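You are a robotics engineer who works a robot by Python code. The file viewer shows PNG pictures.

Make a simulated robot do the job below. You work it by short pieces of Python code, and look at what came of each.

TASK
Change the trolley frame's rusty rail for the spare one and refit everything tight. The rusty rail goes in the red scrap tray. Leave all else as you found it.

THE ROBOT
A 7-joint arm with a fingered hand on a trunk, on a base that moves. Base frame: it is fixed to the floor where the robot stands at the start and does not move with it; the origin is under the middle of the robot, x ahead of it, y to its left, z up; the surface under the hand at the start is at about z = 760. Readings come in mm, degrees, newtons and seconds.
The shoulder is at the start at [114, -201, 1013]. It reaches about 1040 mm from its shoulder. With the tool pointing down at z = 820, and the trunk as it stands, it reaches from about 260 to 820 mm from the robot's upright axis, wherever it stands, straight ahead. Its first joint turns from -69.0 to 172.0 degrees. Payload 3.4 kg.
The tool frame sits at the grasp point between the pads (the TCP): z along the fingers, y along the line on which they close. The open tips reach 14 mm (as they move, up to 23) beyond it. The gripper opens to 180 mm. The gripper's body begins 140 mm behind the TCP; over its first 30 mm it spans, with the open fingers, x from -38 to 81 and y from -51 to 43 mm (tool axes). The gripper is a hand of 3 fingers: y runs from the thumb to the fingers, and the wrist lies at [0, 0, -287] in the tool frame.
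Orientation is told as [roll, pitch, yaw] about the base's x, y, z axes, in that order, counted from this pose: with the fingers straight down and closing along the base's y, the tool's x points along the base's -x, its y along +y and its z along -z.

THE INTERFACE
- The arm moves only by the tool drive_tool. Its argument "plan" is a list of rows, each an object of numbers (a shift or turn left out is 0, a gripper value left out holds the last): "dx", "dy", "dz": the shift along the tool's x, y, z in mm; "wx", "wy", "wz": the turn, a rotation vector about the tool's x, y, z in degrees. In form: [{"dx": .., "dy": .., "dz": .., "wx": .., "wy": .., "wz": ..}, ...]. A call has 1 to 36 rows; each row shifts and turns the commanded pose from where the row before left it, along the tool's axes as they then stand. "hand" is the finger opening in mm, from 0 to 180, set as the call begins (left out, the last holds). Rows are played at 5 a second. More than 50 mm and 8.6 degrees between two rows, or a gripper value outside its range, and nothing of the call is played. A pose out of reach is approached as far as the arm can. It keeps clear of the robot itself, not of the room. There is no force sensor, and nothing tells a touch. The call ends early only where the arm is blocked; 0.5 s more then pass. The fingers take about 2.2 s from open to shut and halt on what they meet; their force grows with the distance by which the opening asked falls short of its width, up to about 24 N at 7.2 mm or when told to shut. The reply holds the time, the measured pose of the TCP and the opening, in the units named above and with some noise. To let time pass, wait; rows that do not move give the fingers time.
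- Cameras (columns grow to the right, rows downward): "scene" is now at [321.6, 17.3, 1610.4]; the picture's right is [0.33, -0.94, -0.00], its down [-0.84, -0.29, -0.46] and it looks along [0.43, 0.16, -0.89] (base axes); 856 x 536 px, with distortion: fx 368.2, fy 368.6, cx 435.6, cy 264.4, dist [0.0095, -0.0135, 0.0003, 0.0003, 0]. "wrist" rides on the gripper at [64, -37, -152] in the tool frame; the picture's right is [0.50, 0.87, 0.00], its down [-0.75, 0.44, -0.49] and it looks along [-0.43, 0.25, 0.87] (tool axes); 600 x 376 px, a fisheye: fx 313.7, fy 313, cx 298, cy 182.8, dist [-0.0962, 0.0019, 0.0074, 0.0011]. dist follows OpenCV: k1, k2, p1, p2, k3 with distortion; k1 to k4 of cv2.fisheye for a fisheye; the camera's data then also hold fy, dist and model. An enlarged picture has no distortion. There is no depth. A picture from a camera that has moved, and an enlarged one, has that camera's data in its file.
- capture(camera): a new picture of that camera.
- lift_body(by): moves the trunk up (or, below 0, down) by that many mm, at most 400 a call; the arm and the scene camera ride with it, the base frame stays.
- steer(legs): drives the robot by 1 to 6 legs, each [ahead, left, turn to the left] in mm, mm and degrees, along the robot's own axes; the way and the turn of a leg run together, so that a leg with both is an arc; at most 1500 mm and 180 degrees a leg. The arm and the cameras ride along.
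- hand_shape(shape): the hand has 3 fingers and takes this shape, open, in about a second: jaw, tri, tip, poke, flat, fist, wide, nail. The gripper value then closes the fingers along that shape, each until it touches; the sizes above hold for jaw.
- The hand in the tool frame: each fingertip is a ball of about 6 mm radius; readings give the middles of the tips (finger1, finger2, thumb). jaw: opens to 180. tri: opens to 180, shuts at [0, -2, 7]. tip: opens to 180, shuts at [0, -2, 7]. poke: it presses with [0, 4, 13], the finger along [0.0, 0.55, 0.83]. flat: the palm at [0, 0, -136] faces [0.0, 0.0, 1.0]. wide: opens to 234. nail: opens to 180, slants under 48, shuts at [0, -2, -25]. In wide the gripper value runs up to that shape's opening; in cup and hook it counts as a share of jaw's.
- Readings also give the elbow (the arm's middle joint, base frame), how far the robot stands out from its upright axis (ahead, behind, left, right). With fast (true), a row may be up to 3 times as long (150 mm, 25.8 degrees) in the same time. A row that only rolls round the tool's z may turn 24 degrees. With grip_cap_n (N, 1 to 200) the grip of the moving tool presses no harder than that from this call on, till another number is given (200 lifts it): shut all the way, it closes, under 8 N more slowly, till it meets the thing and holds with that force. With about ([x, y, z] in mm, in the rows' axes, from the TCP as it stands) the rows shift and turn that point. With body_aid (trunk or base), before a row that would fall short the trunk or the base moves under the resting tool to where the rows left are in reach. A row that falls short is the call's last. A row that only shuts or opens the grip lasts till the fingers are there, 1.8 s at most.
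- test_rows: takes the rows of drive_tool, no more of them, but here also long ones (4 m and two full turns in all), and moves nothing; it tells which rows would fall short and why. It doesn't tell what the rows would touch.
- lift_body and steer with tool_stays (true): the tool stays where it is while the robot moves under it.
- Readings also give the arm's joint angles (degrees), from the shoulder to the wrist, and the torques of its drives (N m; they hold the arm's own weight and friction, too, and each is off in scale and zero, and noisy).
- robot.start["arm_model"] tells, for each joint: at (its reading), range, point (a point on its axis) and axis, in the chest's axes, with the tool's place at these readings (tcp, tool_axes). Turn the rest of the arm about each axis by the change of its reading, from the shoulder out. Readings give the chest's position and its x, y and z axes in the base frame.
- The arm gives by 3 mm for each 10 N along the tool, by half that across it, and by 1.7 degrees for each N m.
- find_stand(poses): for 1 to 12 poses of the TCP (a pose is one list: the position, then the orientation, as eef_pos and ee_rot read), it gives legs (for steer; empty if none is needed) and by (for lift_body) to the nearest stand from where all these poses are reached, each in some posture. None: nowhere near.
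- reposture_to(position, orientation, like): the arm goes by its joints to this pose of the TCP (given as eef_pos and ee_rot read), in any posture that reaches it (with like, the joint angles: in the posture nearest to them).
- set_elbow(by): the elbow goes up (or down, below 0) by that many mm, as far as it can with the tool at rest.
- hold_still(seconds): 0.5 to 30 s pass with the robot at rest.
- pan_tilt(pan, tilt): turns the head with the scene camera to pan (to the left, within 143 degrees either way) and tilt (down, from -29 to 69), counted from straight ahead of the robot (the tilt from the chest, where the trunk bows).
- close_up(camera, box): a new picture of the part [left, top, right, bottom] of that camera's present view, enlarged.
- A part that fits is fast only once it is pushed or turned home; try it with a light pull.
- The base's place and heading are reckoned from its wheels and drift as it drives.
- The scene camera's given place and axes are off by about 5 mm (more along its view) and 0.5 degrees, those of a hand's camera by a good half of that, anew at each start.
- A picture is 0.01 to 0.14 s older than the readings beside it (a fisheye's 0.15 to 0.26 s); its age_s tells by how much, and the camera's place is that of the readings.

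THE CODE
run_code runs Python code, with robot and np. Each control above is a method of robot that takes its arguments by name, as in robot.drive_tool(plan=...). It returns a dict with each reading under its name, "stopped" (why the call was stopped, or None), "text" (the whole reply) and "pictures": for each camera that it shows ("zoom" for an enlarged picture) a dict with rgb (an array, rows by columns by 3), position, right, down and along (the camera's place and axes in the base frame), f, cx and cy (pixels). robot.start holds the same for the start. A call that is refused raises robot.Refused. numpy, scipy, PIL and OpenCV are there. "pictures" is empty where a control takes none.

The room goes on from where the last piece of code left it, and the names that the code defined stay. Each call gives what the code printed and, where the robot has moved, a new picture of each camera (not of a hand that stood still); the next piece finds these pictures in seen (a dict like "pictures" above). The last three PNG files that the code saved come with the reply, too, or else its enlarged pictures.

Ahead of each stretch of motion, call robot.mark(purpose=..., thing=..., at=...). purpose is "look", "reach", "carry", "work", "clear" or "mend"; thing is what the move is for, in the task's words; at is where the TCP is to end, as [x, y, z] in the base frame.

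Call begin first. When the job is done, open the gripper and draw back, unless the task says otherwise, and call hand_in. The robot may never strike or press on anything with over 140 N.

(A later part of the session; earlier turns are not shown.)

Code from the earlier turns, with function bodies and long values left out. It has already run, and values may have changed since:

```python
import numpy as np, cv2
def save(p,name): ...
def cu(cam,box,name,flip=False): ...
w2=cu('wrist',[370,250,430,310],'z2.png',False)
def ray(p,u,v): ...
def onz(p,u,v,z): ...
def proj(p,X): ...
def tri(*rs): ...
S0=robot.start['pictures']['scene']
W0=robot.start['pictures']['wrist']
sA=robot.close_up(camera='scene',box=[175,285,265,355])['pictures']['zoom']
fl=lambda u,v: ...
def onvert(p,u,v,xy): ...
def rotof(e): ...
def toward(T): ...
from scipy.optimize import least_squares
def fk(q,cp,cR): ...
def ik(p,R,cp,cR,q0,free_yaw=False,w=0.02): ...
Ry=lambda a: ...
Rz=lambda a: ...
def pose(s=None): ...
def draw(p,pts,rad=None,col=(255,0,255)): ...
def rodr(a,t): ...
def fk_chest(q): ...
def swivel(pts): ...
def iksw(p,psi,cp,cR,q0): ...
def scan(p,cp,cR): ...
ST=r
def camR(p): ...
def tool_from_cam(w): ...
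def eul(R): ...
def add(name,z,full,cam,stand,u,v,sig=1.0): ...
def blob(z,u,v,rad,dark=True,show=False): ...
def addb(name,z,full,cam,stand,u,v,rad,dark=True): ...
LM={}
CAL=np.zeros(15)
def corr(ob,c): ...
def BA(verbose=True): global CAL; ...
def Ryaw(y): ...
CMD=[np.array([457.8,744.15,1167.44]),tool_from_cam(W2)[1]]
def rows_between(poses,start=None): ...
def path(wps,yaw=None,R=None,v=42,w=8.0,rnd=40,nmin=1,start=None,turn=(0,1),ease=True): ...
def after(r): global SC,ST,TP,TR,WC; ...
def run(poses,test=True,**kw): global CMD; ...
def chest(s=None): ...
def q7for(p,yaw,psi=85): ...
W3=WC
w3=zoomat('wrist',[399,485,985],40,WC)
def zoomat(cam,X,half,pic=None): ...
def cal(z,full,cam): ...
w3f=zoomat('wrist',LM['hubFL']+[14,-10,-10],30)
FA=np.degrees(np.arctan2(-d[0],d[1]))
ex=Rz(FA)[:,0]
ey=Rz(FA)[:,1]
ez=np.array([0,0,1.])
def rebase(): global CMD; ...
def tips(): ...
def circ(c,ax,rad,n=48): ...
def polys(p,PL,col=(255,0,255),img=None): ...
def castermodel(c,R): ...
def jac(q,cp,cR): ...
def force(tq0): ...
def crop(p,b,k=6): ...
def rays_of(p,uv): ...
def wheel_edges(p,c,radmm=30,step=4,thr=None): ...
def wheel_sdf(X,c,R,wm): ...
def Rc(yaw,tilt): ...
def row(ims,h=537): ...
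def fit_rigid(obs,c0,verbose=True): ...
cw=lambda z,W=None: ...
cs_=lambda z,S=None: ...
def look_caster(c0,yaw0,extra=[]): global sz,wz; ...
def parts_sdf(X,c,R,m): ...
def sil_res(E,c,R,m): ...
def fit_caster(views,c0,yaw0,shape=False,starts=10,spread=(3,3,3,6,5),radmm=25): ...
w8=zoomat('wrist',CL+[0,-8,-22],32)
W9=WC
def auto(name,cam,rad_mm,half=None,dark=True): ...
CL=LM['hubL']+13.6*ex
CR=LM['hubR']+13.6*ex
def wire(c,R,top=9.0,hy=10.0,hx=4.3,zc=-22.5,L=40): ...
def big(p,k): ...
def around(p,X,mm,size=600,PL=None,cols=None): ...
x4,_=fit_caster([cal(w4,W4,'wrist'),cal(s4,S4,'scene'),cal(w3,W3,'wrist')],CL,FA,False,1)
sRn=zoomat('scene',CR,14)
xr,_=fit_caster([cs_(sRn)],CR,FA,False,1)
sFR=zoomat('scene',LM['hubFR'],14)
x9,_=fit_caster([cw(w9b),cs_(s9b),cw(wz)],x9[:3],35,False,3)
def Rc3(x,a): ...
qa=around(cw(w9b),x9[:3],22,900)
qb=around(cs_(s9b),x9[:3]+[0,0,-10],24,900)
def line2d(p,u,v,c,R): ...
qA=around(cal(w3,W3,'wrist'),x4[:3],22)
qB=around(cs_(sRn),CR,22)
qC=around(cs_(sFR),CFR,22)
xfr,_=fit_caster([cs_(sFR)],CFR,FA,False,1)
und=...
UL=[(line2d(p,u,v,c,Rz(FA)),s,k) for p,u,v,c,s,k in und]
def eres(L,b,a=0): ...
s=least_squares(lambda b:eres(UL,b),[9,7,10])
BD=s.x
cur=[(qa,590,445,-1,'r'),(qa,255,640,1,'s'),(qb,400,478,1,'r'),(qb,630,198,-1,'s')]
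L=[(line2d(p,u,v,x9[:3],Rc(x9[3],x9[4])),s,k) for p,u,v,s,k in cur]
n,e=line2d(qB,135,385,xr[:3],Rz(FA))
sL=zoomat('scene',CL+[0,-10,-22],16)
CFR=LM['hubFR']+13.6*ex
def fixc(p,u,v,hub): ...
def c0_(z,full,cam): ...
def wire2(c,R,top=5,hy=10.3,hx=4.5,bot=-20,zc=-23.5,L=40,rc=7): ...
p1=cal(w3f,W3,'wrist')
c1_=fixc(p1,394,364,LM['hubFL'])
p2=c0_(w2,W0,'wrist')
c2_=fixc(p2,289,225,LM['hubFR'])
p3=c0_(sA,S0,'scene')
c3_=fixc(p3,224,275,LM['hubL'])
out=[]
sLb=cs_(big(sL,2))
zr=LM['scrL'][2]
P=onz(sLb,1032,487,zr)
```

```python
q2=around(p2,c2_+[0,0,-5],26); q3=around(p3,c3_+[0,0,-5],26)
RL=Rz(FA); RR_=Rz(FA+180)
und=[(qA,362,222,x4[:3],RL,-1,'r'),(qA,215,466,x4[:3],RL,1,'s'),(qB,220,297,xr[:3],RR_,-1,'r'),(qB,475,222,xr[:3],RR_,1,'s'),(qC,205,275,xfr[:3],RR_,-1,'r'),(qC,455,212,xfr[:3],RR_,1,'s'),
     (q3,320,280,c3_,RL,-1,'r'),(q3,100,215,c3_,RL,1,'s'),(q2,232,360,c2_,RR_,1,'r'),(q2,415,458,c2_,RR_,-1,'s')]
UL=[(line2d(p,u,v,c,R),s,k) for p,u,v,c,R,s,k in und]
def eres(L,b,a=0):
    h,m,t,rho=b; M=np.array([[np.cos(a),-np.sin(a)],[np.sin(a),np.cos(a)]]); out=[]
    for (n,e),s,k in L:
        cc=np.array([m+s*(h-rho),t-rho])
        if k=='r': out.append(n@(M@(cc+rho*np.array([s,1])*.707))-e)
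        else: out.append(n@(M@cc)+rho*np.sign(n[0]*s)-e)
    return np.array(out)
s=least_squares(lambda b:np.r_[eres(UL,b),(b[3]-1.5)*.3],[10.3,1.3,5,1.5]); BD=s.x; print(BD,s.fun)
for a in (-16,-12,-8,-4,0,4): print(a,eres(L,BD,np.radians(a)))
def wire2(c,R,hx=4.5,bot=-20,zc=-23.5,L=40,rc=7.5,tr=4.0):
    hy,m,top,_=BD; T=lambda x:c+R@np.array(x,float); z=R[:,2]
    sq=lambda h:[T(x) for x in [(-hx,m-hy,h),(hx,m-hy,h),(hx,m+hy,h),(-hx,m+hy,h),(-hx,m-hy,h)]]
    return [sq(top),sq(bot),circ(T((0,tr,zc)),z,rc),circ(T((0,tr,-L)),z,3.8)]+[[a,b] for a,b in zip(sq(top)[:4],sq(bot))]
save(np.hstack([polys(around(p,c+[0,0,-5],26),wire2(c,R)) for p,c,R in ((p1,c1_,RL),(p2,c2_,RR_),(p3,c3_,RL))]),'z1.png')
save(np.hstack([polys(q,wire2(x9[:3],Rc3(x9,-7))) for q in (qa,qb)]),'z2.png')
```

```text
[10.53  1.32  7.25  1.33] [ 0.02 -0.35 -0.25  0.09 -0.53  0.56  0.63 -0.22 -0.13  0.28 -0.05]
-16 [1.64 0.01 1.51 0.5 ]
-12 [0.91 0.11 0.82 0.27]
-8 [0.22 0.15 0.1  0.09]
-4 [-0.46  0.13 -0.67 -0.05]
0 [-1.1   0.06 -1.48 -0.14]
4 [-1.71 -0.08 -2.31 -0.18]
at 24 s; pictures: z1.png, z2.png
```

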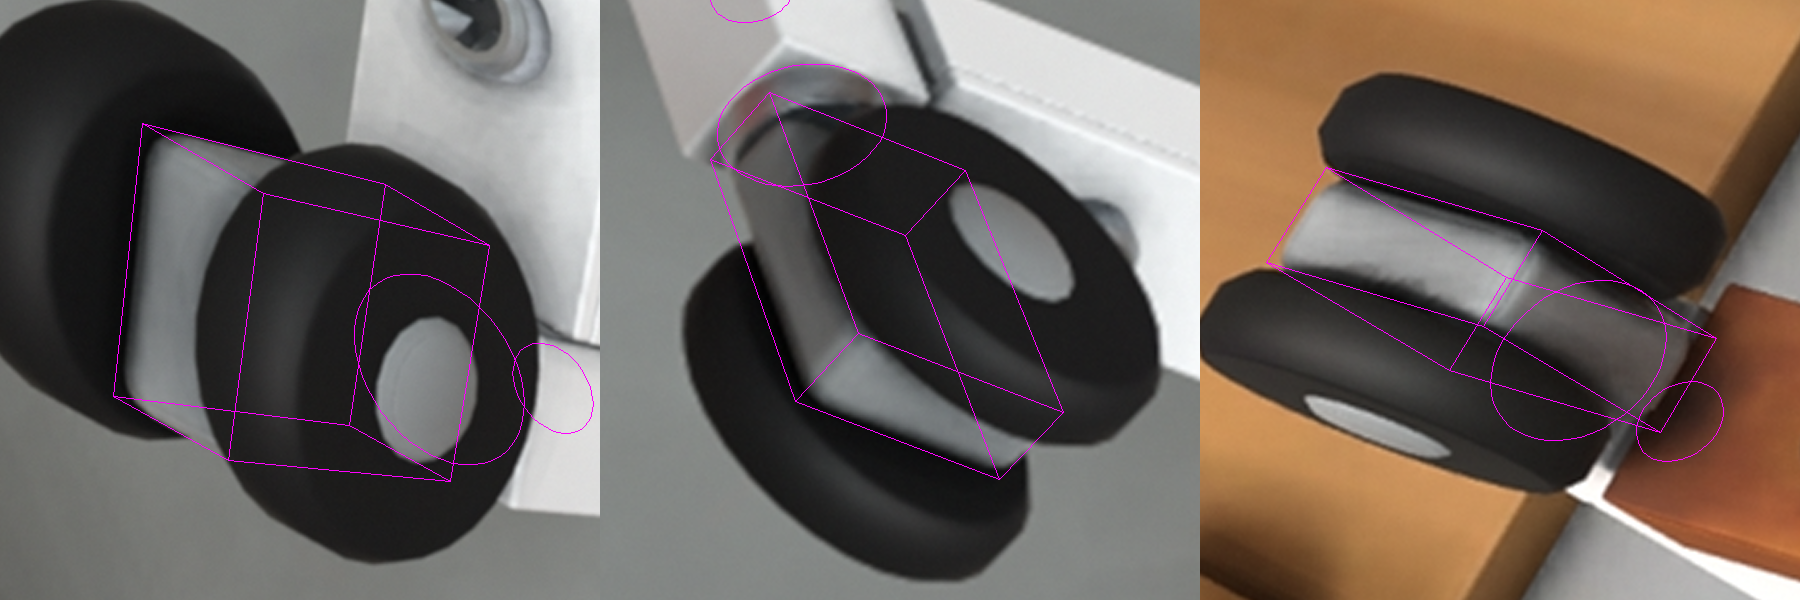

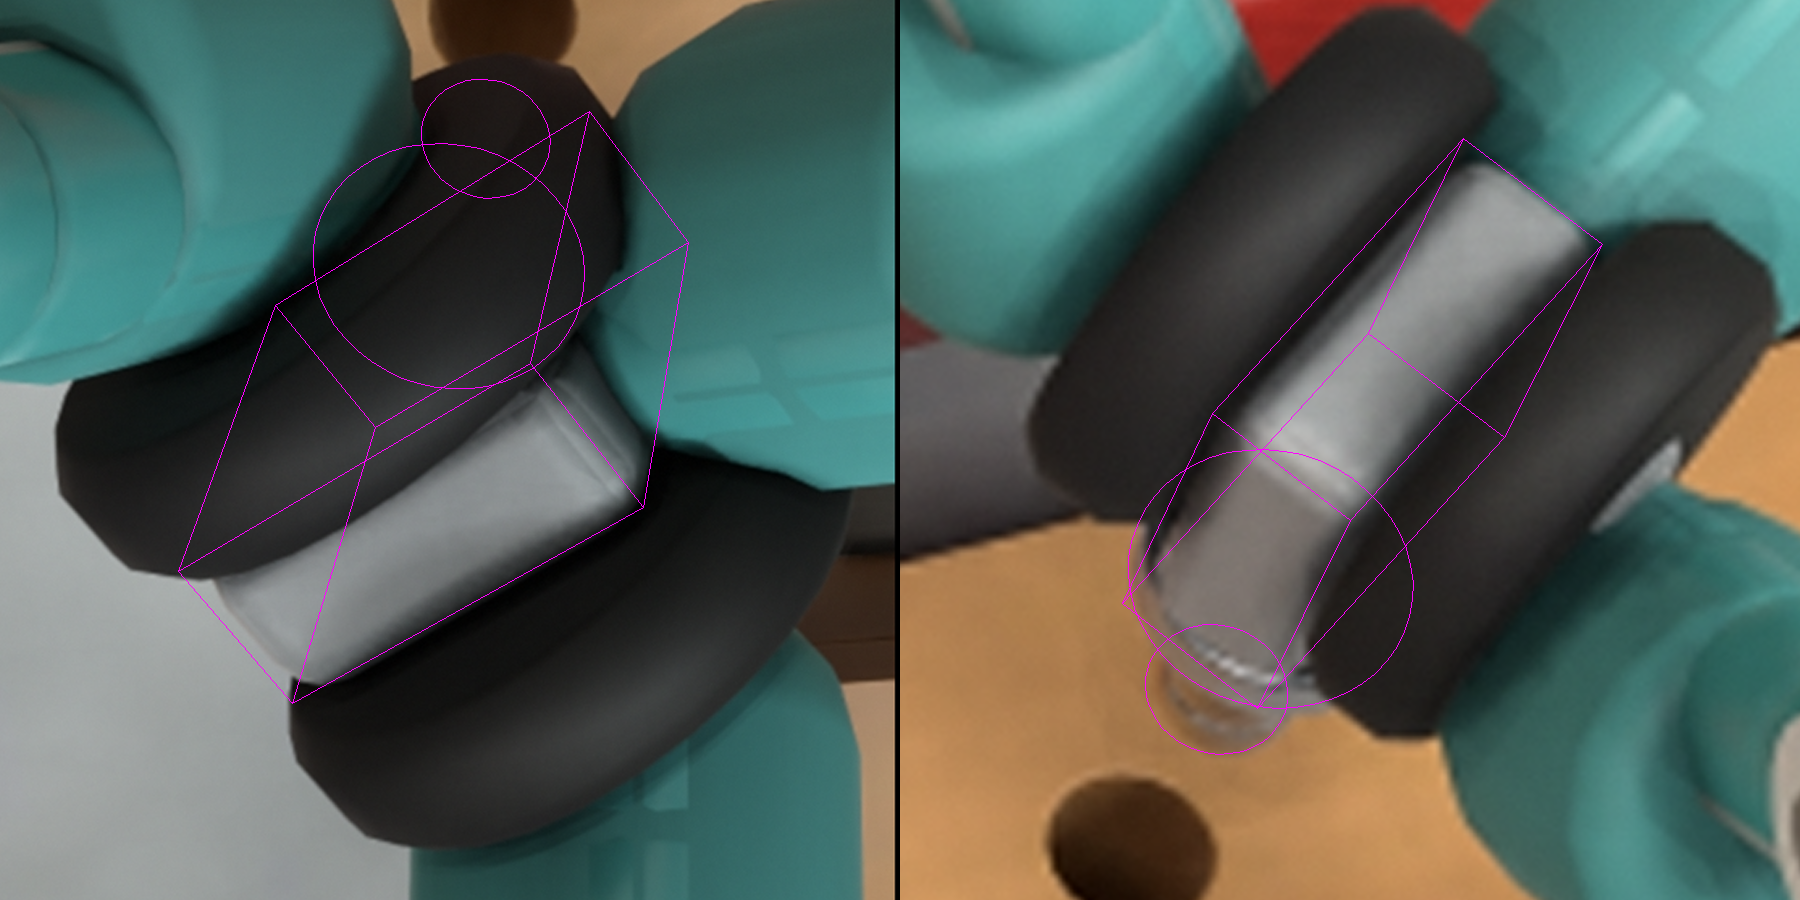

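```python
Rcast=Rc3(x9,-7.2); cast_R=TR.T@Rcast; cast_p=TR.T@(x9[:3]-TP)
STEM=np.array([0,4.0,-40.0])
def tool_for(tipw,yaw,cp_=None,cR_=None):
    Rt=Rz(yaw)@(cast_R if cR_ is None else cR_).T
    return np.array(tipw)-Rz(yaw)@STEM-Rt@(cast_p if cp_ is None else cp_),Rt
rebase()
p,Rt=tool_for(LM['c1']+[0,0,4],x9[3]); print(p,eul(Rt))
robot.mark(purpose='carry',thing='left caster',at=list(p))
r=run(path([p],R=Rt,v=6,w=2.5))
def cast_now(): return TP+TR@cast_p,TR@cast_R
c,Rk=cast_now(); print('tip',c+Rk@STEM-LM['c1'])
sz=zoomat('scene',c+[0,0,-20],13); wz=zoomat('wrist',c,36)
x,ims=fit_caster([cw(wz),cs_(sz)],c,x9[3],False,1); print(x[:3]-c)
save(np.hstack([polys(around(cw(wz),c,22,900),wire2(c,Rk)),polys(around(cs_(sz),c+[0,0,-20],26,900),wire2(c,Rk)+[circ(LM['c1'],ez,4.5)])]),'z1.png')
```

```text
[586.58 151.84 832.74] [ -2.65  -6.7  149.58]
t 25.6 stop None | tcp [588.06 152.44 832.86] [ -2.46  -6.9  149.41] | read [586.7, 151.6, 832.7] | err [1.48 0.6  0.12] [ 0.2  -0.21 -0.17] | w 27.5
   q [88.0, 98.5, -100.2, 86.8, -82.3, 78.3, -51.9] tq [7.73, 2.78, 8.18, 0.25, 1.01, -0.18, -0.13] tips [[4.0, 1.5, 2.4], [-15.1, 8.8, 5.7], [-0.7, -18.7, 6.2]] chest [72.6, 586.7, 1213.6]
tip [1.3  0.57 4.14]
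fit [583.68 161.41 828.34  35.11   0.34] inl 207 / 243
[-0.21  0.14 -0.37]
at 26 s; pictures: scene, wrist, z1.png
```

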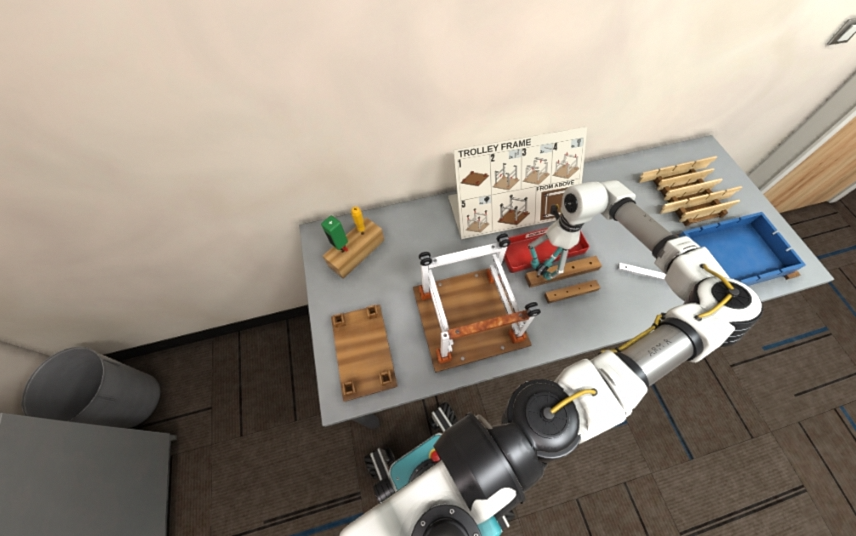

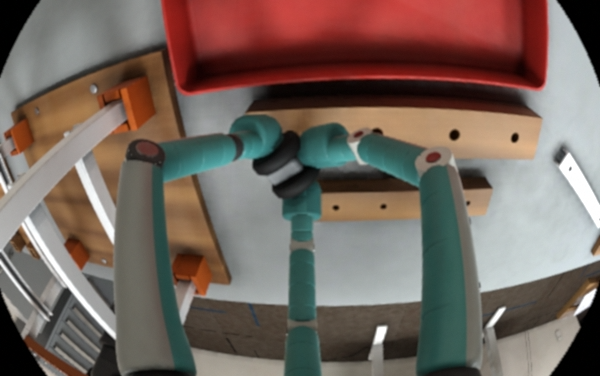

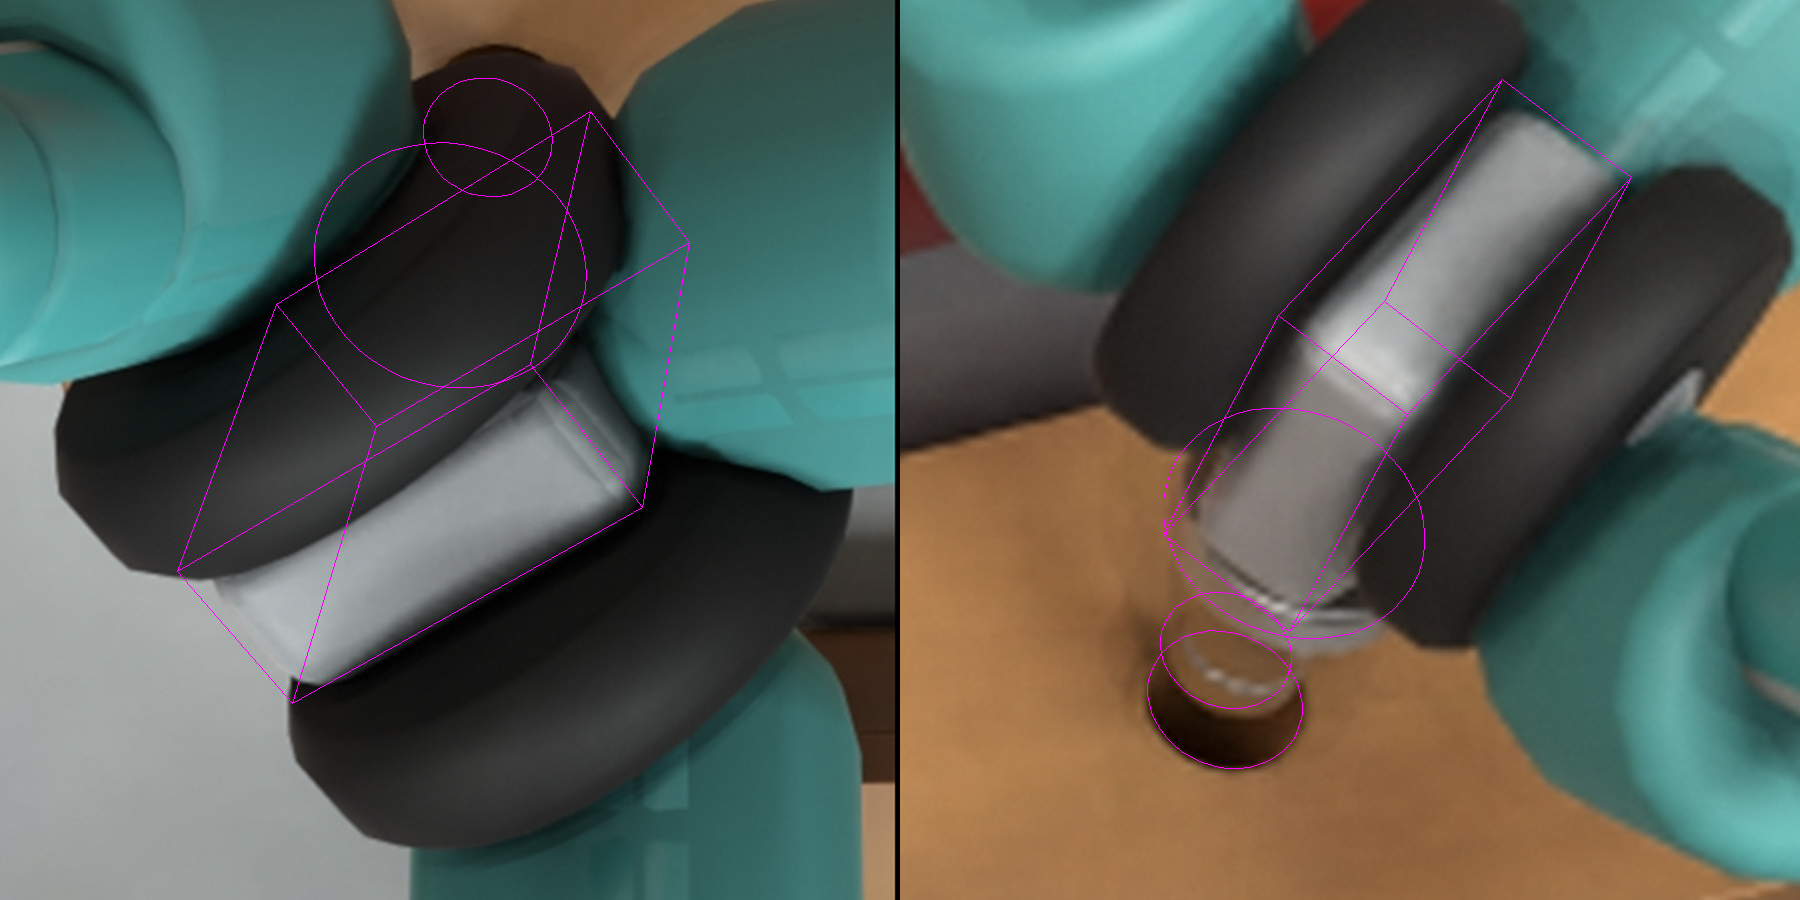

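```python
TQ0=np.array(ST['joint torques'])
p=CMD[0]+[-0.8,-0.2,0]
robot.mark(purpose='carry',thing='left caster',at=list(p+[0,0,-19.5]))
r=run(path([p+[0,0,-2],p+[0,0,-19.5]],v=4,rnd=1))
print('force',force(TQ0))
c,Rk=cast_now(); print('tip',c+Rk@STEM-LM['c1'])
sz=zoomat('scene',c+[0,0,-20],13); wz=zoomat('wrist',c,36)
save(np.hstack([polys(around(cw(wz),c,22,900),wire2(c,Rk)),polys(around(cs_(sz),c+[0,0,-20],26,900),wire2(c,Rk)+[circ(LM['c1'],ez,4.5)])]),'z1.png')
```

```text
t 27.6 stop None | tcp [587.05 150.22 814.8 ] [ -2.59  -6.7  149.53] | read [586.4, 150.0, 814.5] | err [ 1.27 -1.42  1.56] [ 0.06 -0.   -0.05] | w 27.5
   q [86.4, 97.9, -101.8, 86.1, -81.7, 75.2, -52.5] tq [7.5, 3.15, 8.28, 0.48, 0.92, -0.09, -0.08] tips [[4.0, 1.5, 2.4], [-15.1, 8.8, 5.7], [-0.7, -18.7, 6.2]] chest [72.7, 586.7, 1213.6]
force [-0.27 -0.29  0.27]
tip [  0.45  -1.65 -13.95]
at 28 s; pictures: scene, wrist, z1.png
```

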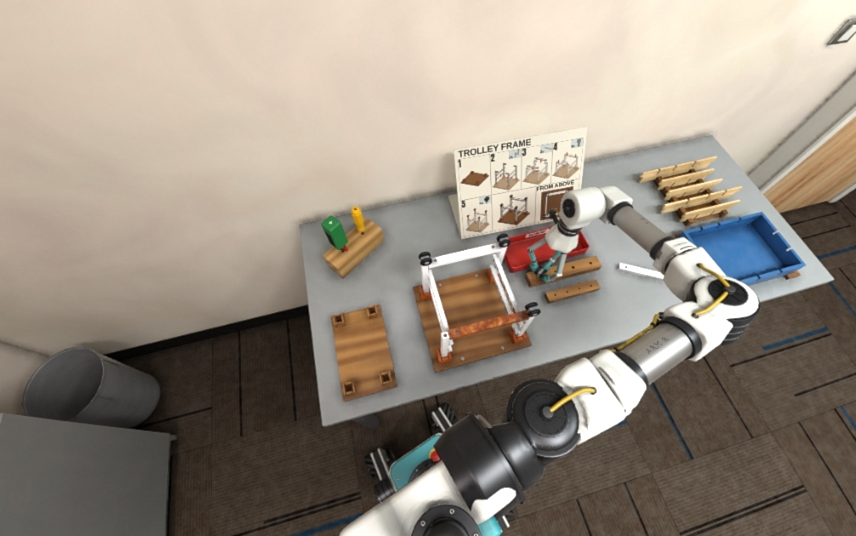

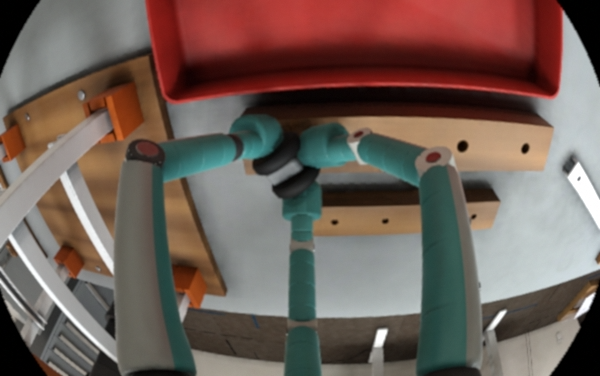

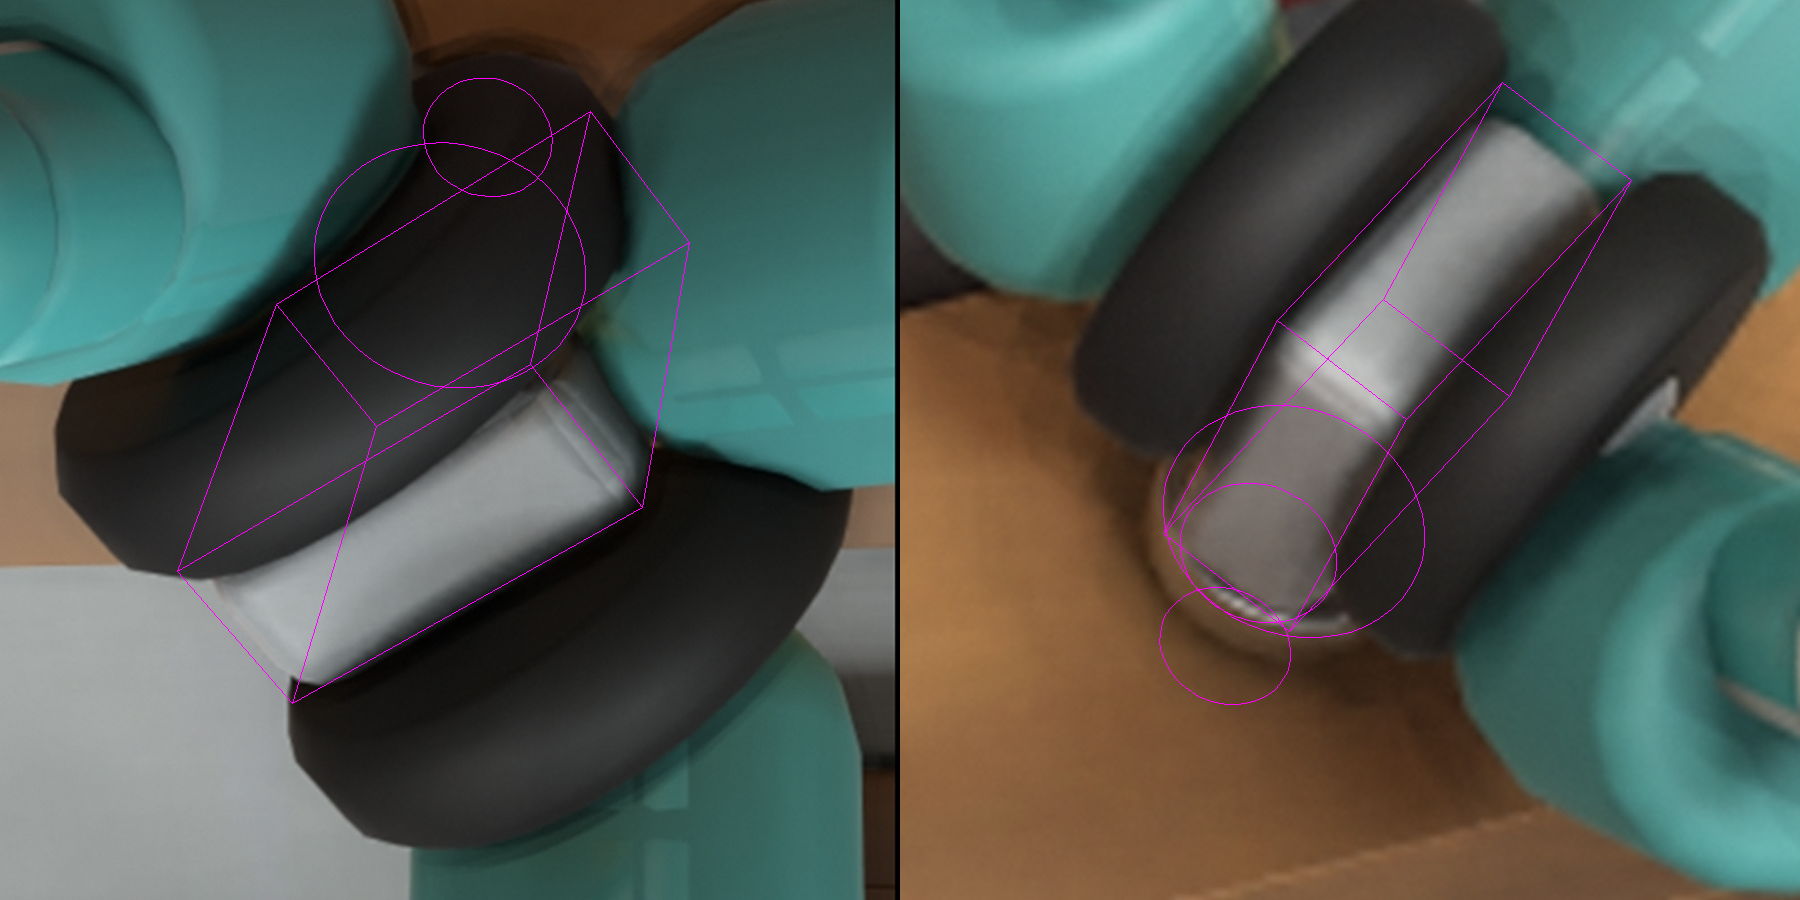

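```python
def stay(n): return [(CMD[0].copy(),CMD[1].copy())]*n
CMD[0]=CMD[0]+[0.9,-0.2,0.6]   # mean offset of the last readings
robot.mark(purpose='clear',thing='left caster',at=list(CMD[0]+[0,0,40]))
r=run(stay(2),hand=58)
GR=CR-7*ey+[0,0,6.5]; print(GR)
robot.mark(purpose='reach',thing='right caster',at=list(GR))
p=CMD[0]
r=run(path([p+[0,0,60],[530,165,1040],GR+[0,0,62],GR],yaw=FA+120,rnd=[25,70,40],v=38,turn=(.1,.8)))
wz=zoomat('wrist',CR,50); sz=zoomat('scene',CR,24); sh=zoomat('scene',LM['c1']+[0,0,20],16)
x,ims=fit_caster([cw(wz),cs_(sz)],CR,FA,False,1); print(x[:3]-CR)
save(row([draw(cw(wz),tips(),6),draw(cs_(sz),tips(),6)]),'z1.png'); save(sh,'z2.png')
```

```text
t 29.2 stop None | tcp [587.06 150.14 814.99] [ -2.6   -6.7  149.53] | read [586.4, 149.9, 814.8] | err [ 0.38 -1.3   1.15] [ 0.06 -0.   -0.06] | w 57.8
   q [86.4, 98.0, -101.8, 86.1, -81.7, 75.3, -52.5] tq [7.61, 3.04, 8.05, 0.22, 0.88, -0.12, -0.09] tips [[29.9, 16.4, 7.5], [-29.3, 18.4, 7.4], [-0.4, -35.1, 7.6]] chest [72.7, 586.7, 1213.6]
[411.68 278.81 997.24]
t 32.8 stop None | tcp [413.71 279.55 996.32] [  0.09   0.03 124.2 ] | read [413.1, 278.1, 996.3] | err [ 2.04  0.74 -0.92] [ 0.09  0.03 -0.07] | w 58.1
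   q [76.8, 116.3, -65.0, 133.5, -78.1, 92.6, 5.6] tq [2.07, 4.75, 6.55, -1.42, 0.88, -0.11, -0.04] tips [[29.9, 16.4, 7.5], [-29.3, 18.4, 7.4], [-0.4, -35.1, 7.6]] chest [72.8, 588.1, 1213.6]
fit [411.33 285.54 989.44   4.44  -0.39] inl 247 / 398
[ 0.17 -0.25 -1.3 ]
at 33 s; pictures: scene, wrist, z1.png, z2.png
```

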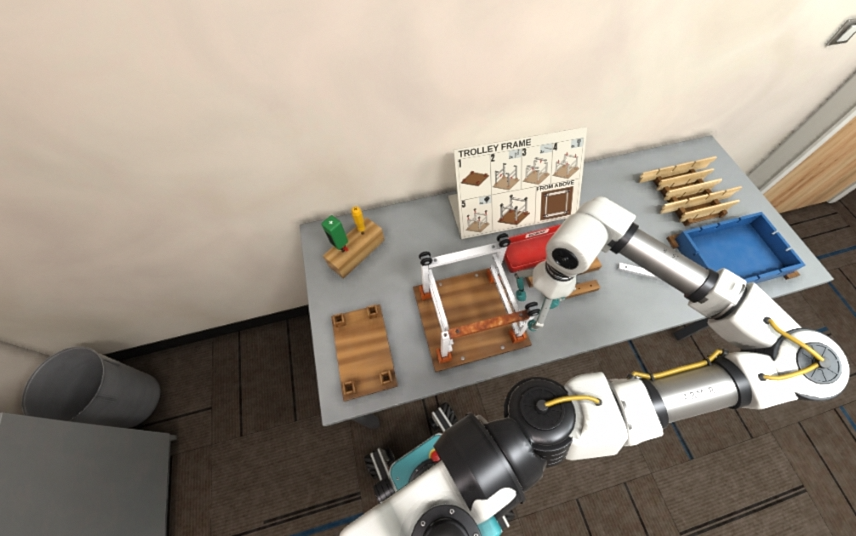

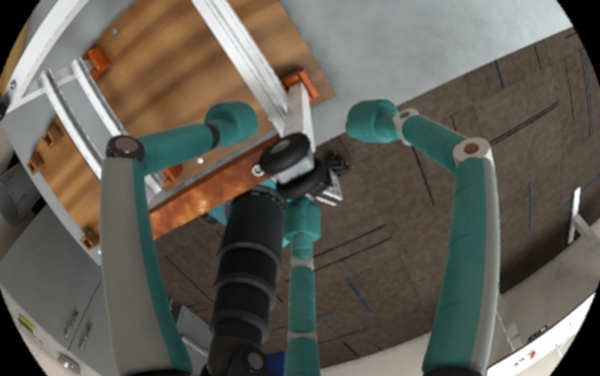

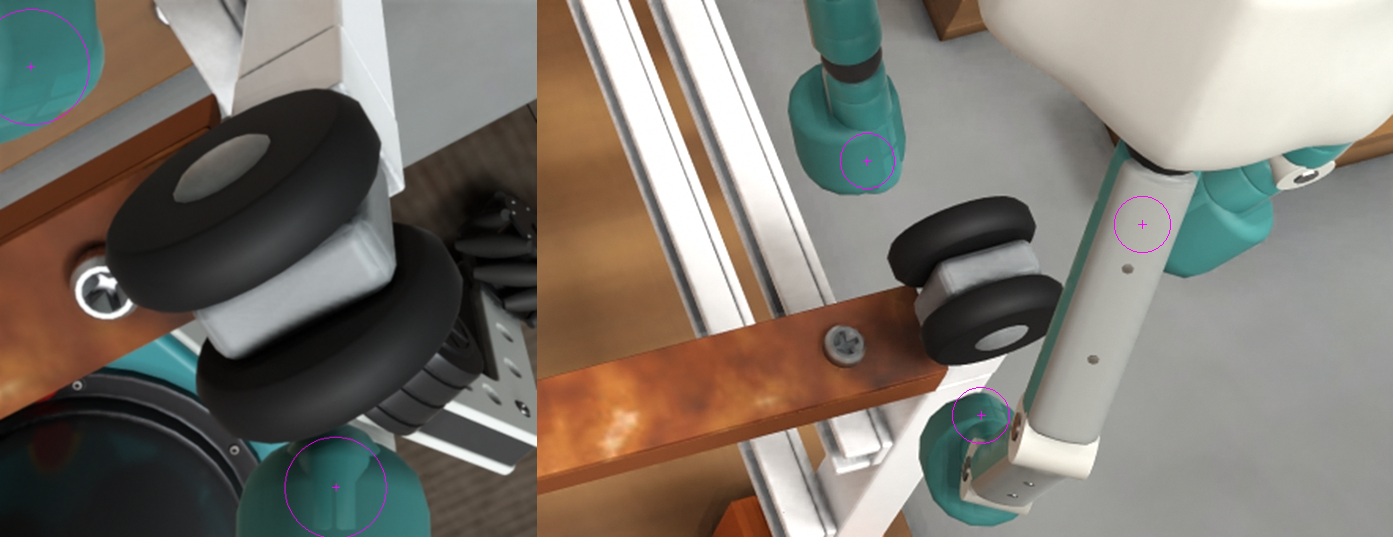

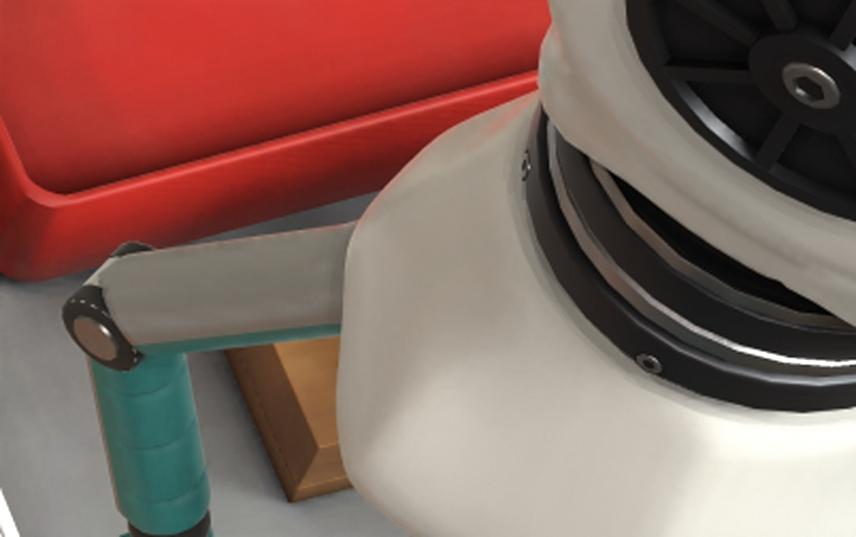

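```python
TQ0=np.array(ST['joint torques']); xr0=x.copy()
robot.mark(purpose='reach',thing='right caster',at=list(CMD[0]+[-1.8,-0.6,0]))
r=run([(CMD[0]+[-1.8,-0.6,0],CMD[1])]*5,hand=20)
print('force',force(TQ0))
x=look_caster(CR,FA); print(x[:3]-CR,'in hand',TR.T@(x[:3]-TP))
```

```text
t 34.2 stop None | tcp [412.1  276.87 996.49] [  0.16  -0.07 124.21] | read [411.8, 277.5, 997.6] | err [ 2.22 -1.34 -0.76] [ 0.16 -0.07 -0.06] | w 27.9
   q [76.8, 116.7, -65.2, 133.7, -78.1, 92.3, 5.5] tq [1.39, 5.39, 6.86, -0.93, 1.22, 0.24, -0.13] tips [[6.7, 4.9, 2.9], [-15.1, 10.9, 5.5], [0.2, -18.3, 5.2]] chest [73.2, 588.0, 1213.5]
force [-1.5  -0.16  1.7 ]
fit [410.88 285.69 991.19   2.78  -0.85] inl 128 / 243
[-0.28 -0.11  0.44] in hand [-7.97 -3.96  5.3 ]
at 34 s; pictures: scene, wrist, z1.png
```

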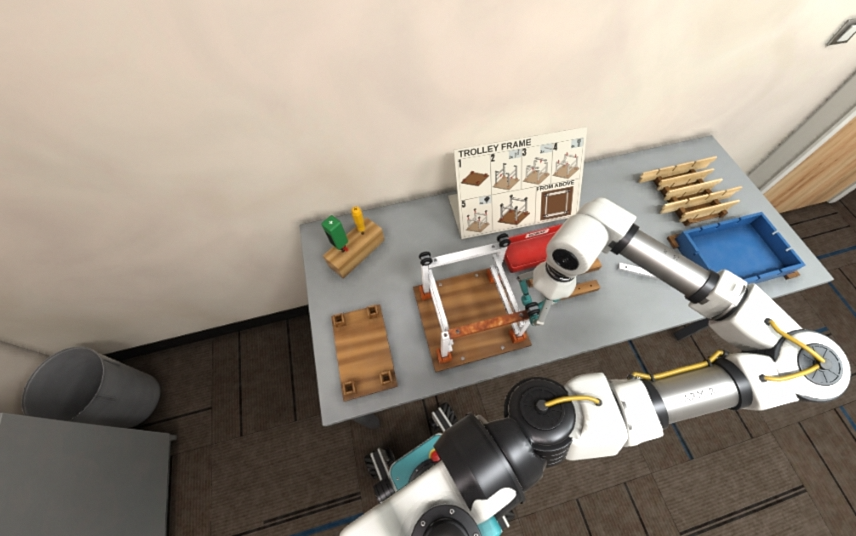

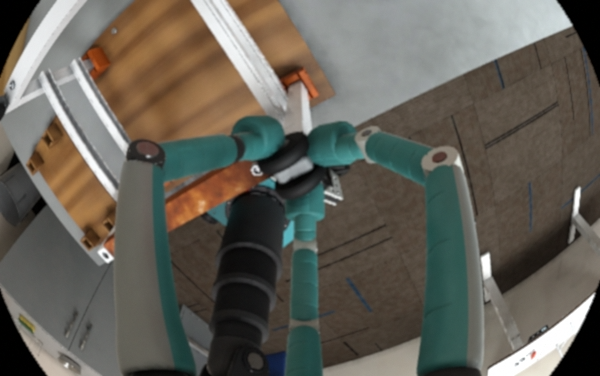

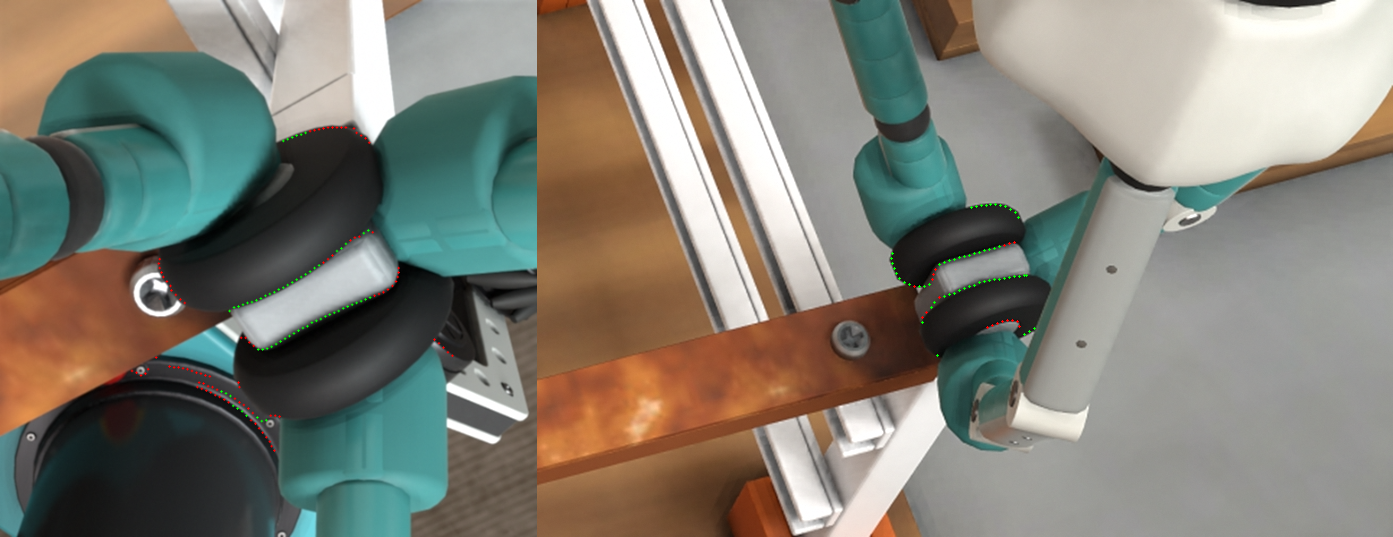

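```python
robot.mark(purpose='work',thing='right caster',at=list(CMD[0]+[0,0,12]))
r=run(path([CMD[0]+[0,0,12]],v=3.5))
print('force',force(TQ0))
x=look_caster(CR+[0,0,10],FA); print(x[:3]-CR,'in hand',TR.T@(x[:3]-TP))
sR=zoomat('scene',LM['scrR'],22); sL2=zoomat('scene',LM['scrL'],22)
save(row([draw(cs_(sL2),[LM['scrL']]),draw(cs_(sR),[LM['scrR']])]),'z2.png')
```

```text
t 35.8 stop None | tcp [ 412.3   277.86 1008.45] [  0.12   0.12 124.34] | read [411.6, 278.0, 1008.6] | err [ 2.42 -0.35 -0.8 ] [0.12 0.12 0.07] | w 27.4
   q [77.0, 116.5, -63.0, 133.4, -76.6, 94.1, 5.6] tq [1.36, 4.69, 6.56, -1.82, 0.99, -0.06, -0.08] tips [[5.9, 4.7, 2.7], [-16.9, 10.2, 7.0], [-0.2, -19.2, 6.2]] chest [72.9, 588.1, 1213.6]
force [-0.23 -0.01  0.56]
fit [ 411.11  286.22 1001.03    2.65   -1.25] inl 161 / 269
[-0.05  0.43 10.29] in hand [-7.59 -3.75  7.39]
at 36 s; pictures: scene, wrist, z1.png, z2.png
```

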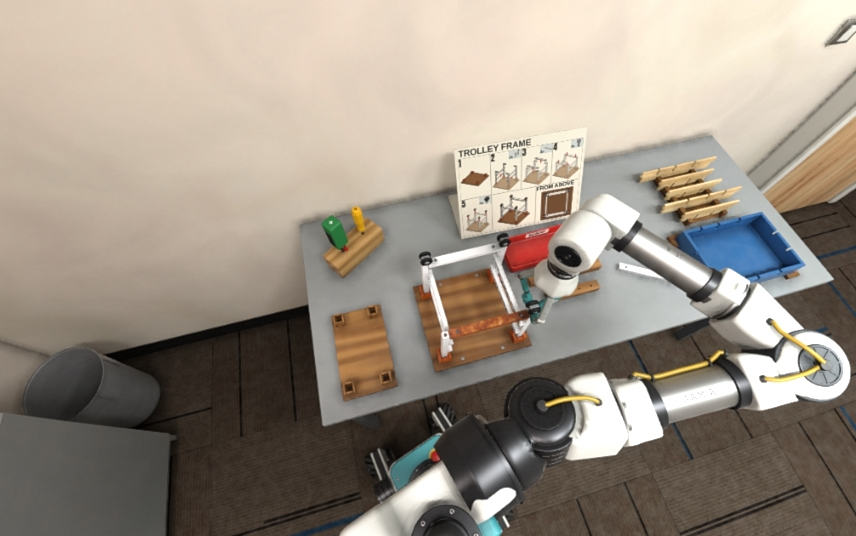

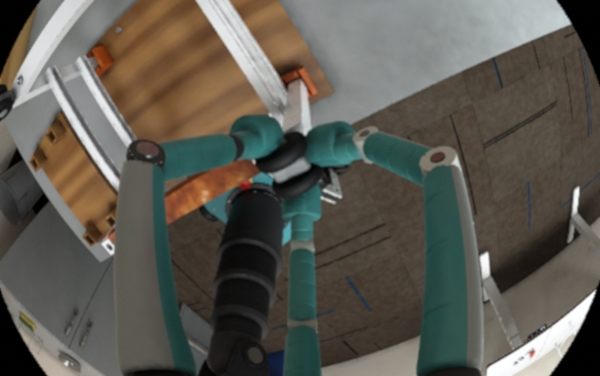

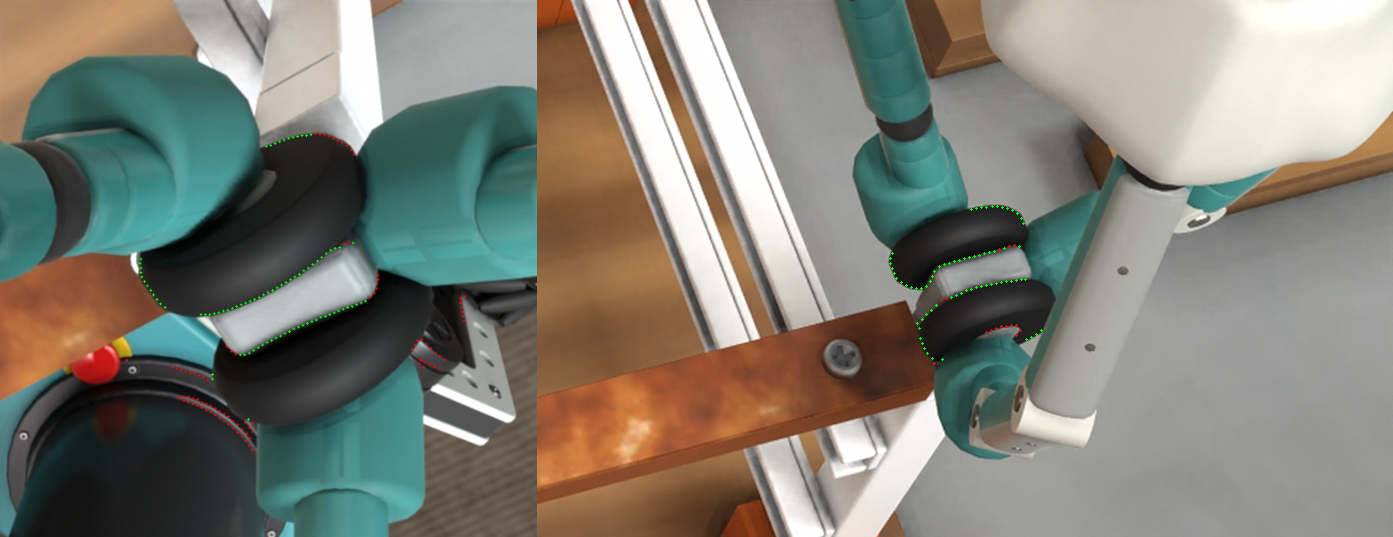

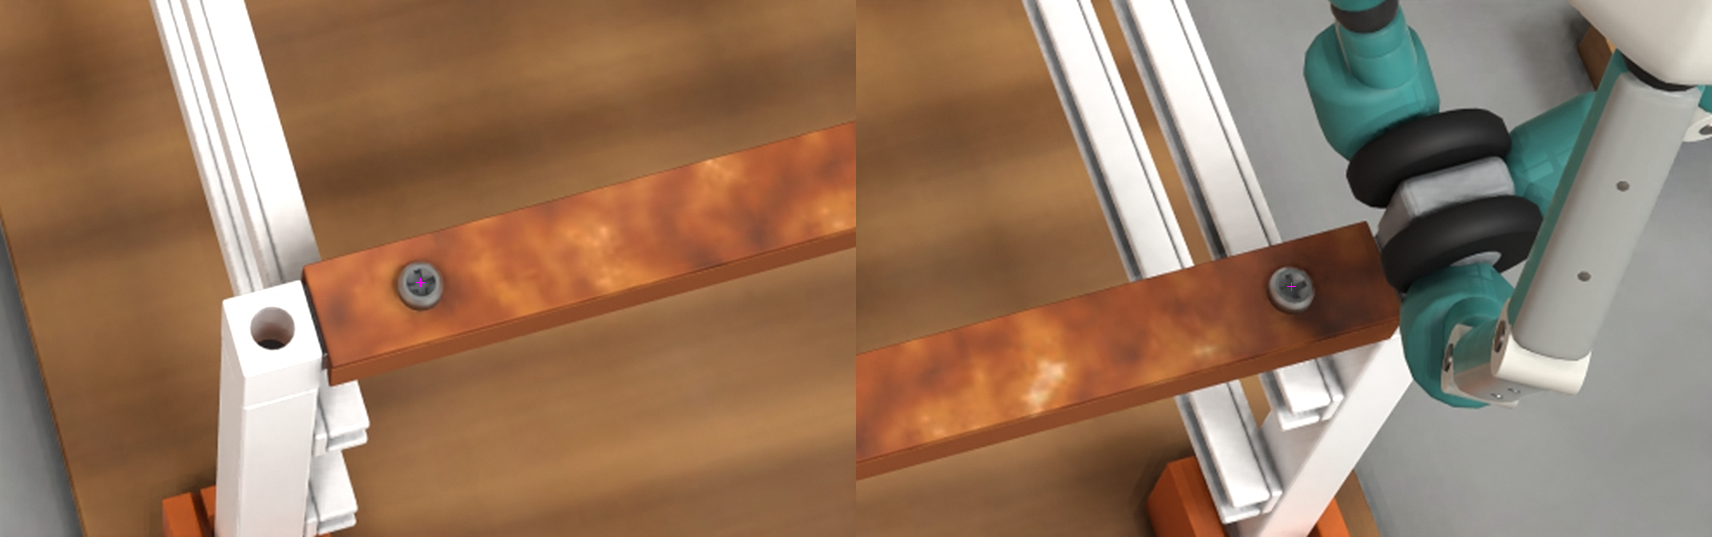

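```python
cast_p=np.array([-7.7,-3.8,6.8]); cast_R=TR.T@Rz(182.7)
CMD[0]=CMD[0]+[1.6,-0.3,-0.5]
p,Rt=tool_for(LM['c3']+[0,0,7],182.7+33); print(p,eul(Rt))
robot.mark(purpose='carry',thing='right caster',at=list(p))
a=CMD[0].copy()
P1=path([a+[0,0,50],[p[0]-15,p[1]+20,1030],p+[0,0,60],p],R=Rt,rnd=[22,90,30],v=36,turn=(.15,.8))
P0=[(a+[0,0,4],CMD[1]),(a+[0,0,10],CMD[1])]
r=run(P0+[q for q in P1 if q[0][2]>a[2]+14 or q[0][1]<260])
c,Rk=cast_now(); print('tip',c+Rk@STEM-LM['c3'])
sz=zoomat('scene',c+[0,0,-20],13); wz=zoomat('wrist',c,36)
x,ims=fit_caster([cw(wz),cs_(sz)],c,215.7,False,2); print(x[:3]-c)
c=x[:3];Rk=Rc(x[3],x[4])
qa=around(cw(wz),c,22,900); qb=around(cs_(sz),c+[0,0,-20],26,900)
save(np.hstack([polys(qa,wire2(c,Rk)),polys(qb,wire2(c,Rk)+[circ(LM['c3'],ez,4.5)])]),'z1.png')
```

```text
[592.63  40.99 837.98] [  0.12   0.12 157.34]
t 39.8 stop None | tcp [591.72  42.8  838.96] [  0.16   0.22 157.06] | read [590.8, 40.8, 838.1] | err [-0.91  1.82  0.98] [ 0.04  0.1  -0.28] | w 27.4
   q [69.9, 103.4, -86.5, 79.9, -81.7, 71.8, -70.8] tq [5.47, 10.65, 7.79, -0.32, 0.81, -0.24, -0.06] tips [[7.1, 4.0, 3.4], [-15.1, 10.1, 8.0], [-0.2, -19.2, 6.2]] chest [73.4, 585.3, 1213.0]
tip [-0.83  1.77  7.97]
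fit [586.91  48.21 833.28 216.5   -1.35] inl 186 / 290
[ 0.78 -1.06  1.16]
at 40 s; pictures: scene, wrist, z1.png
```

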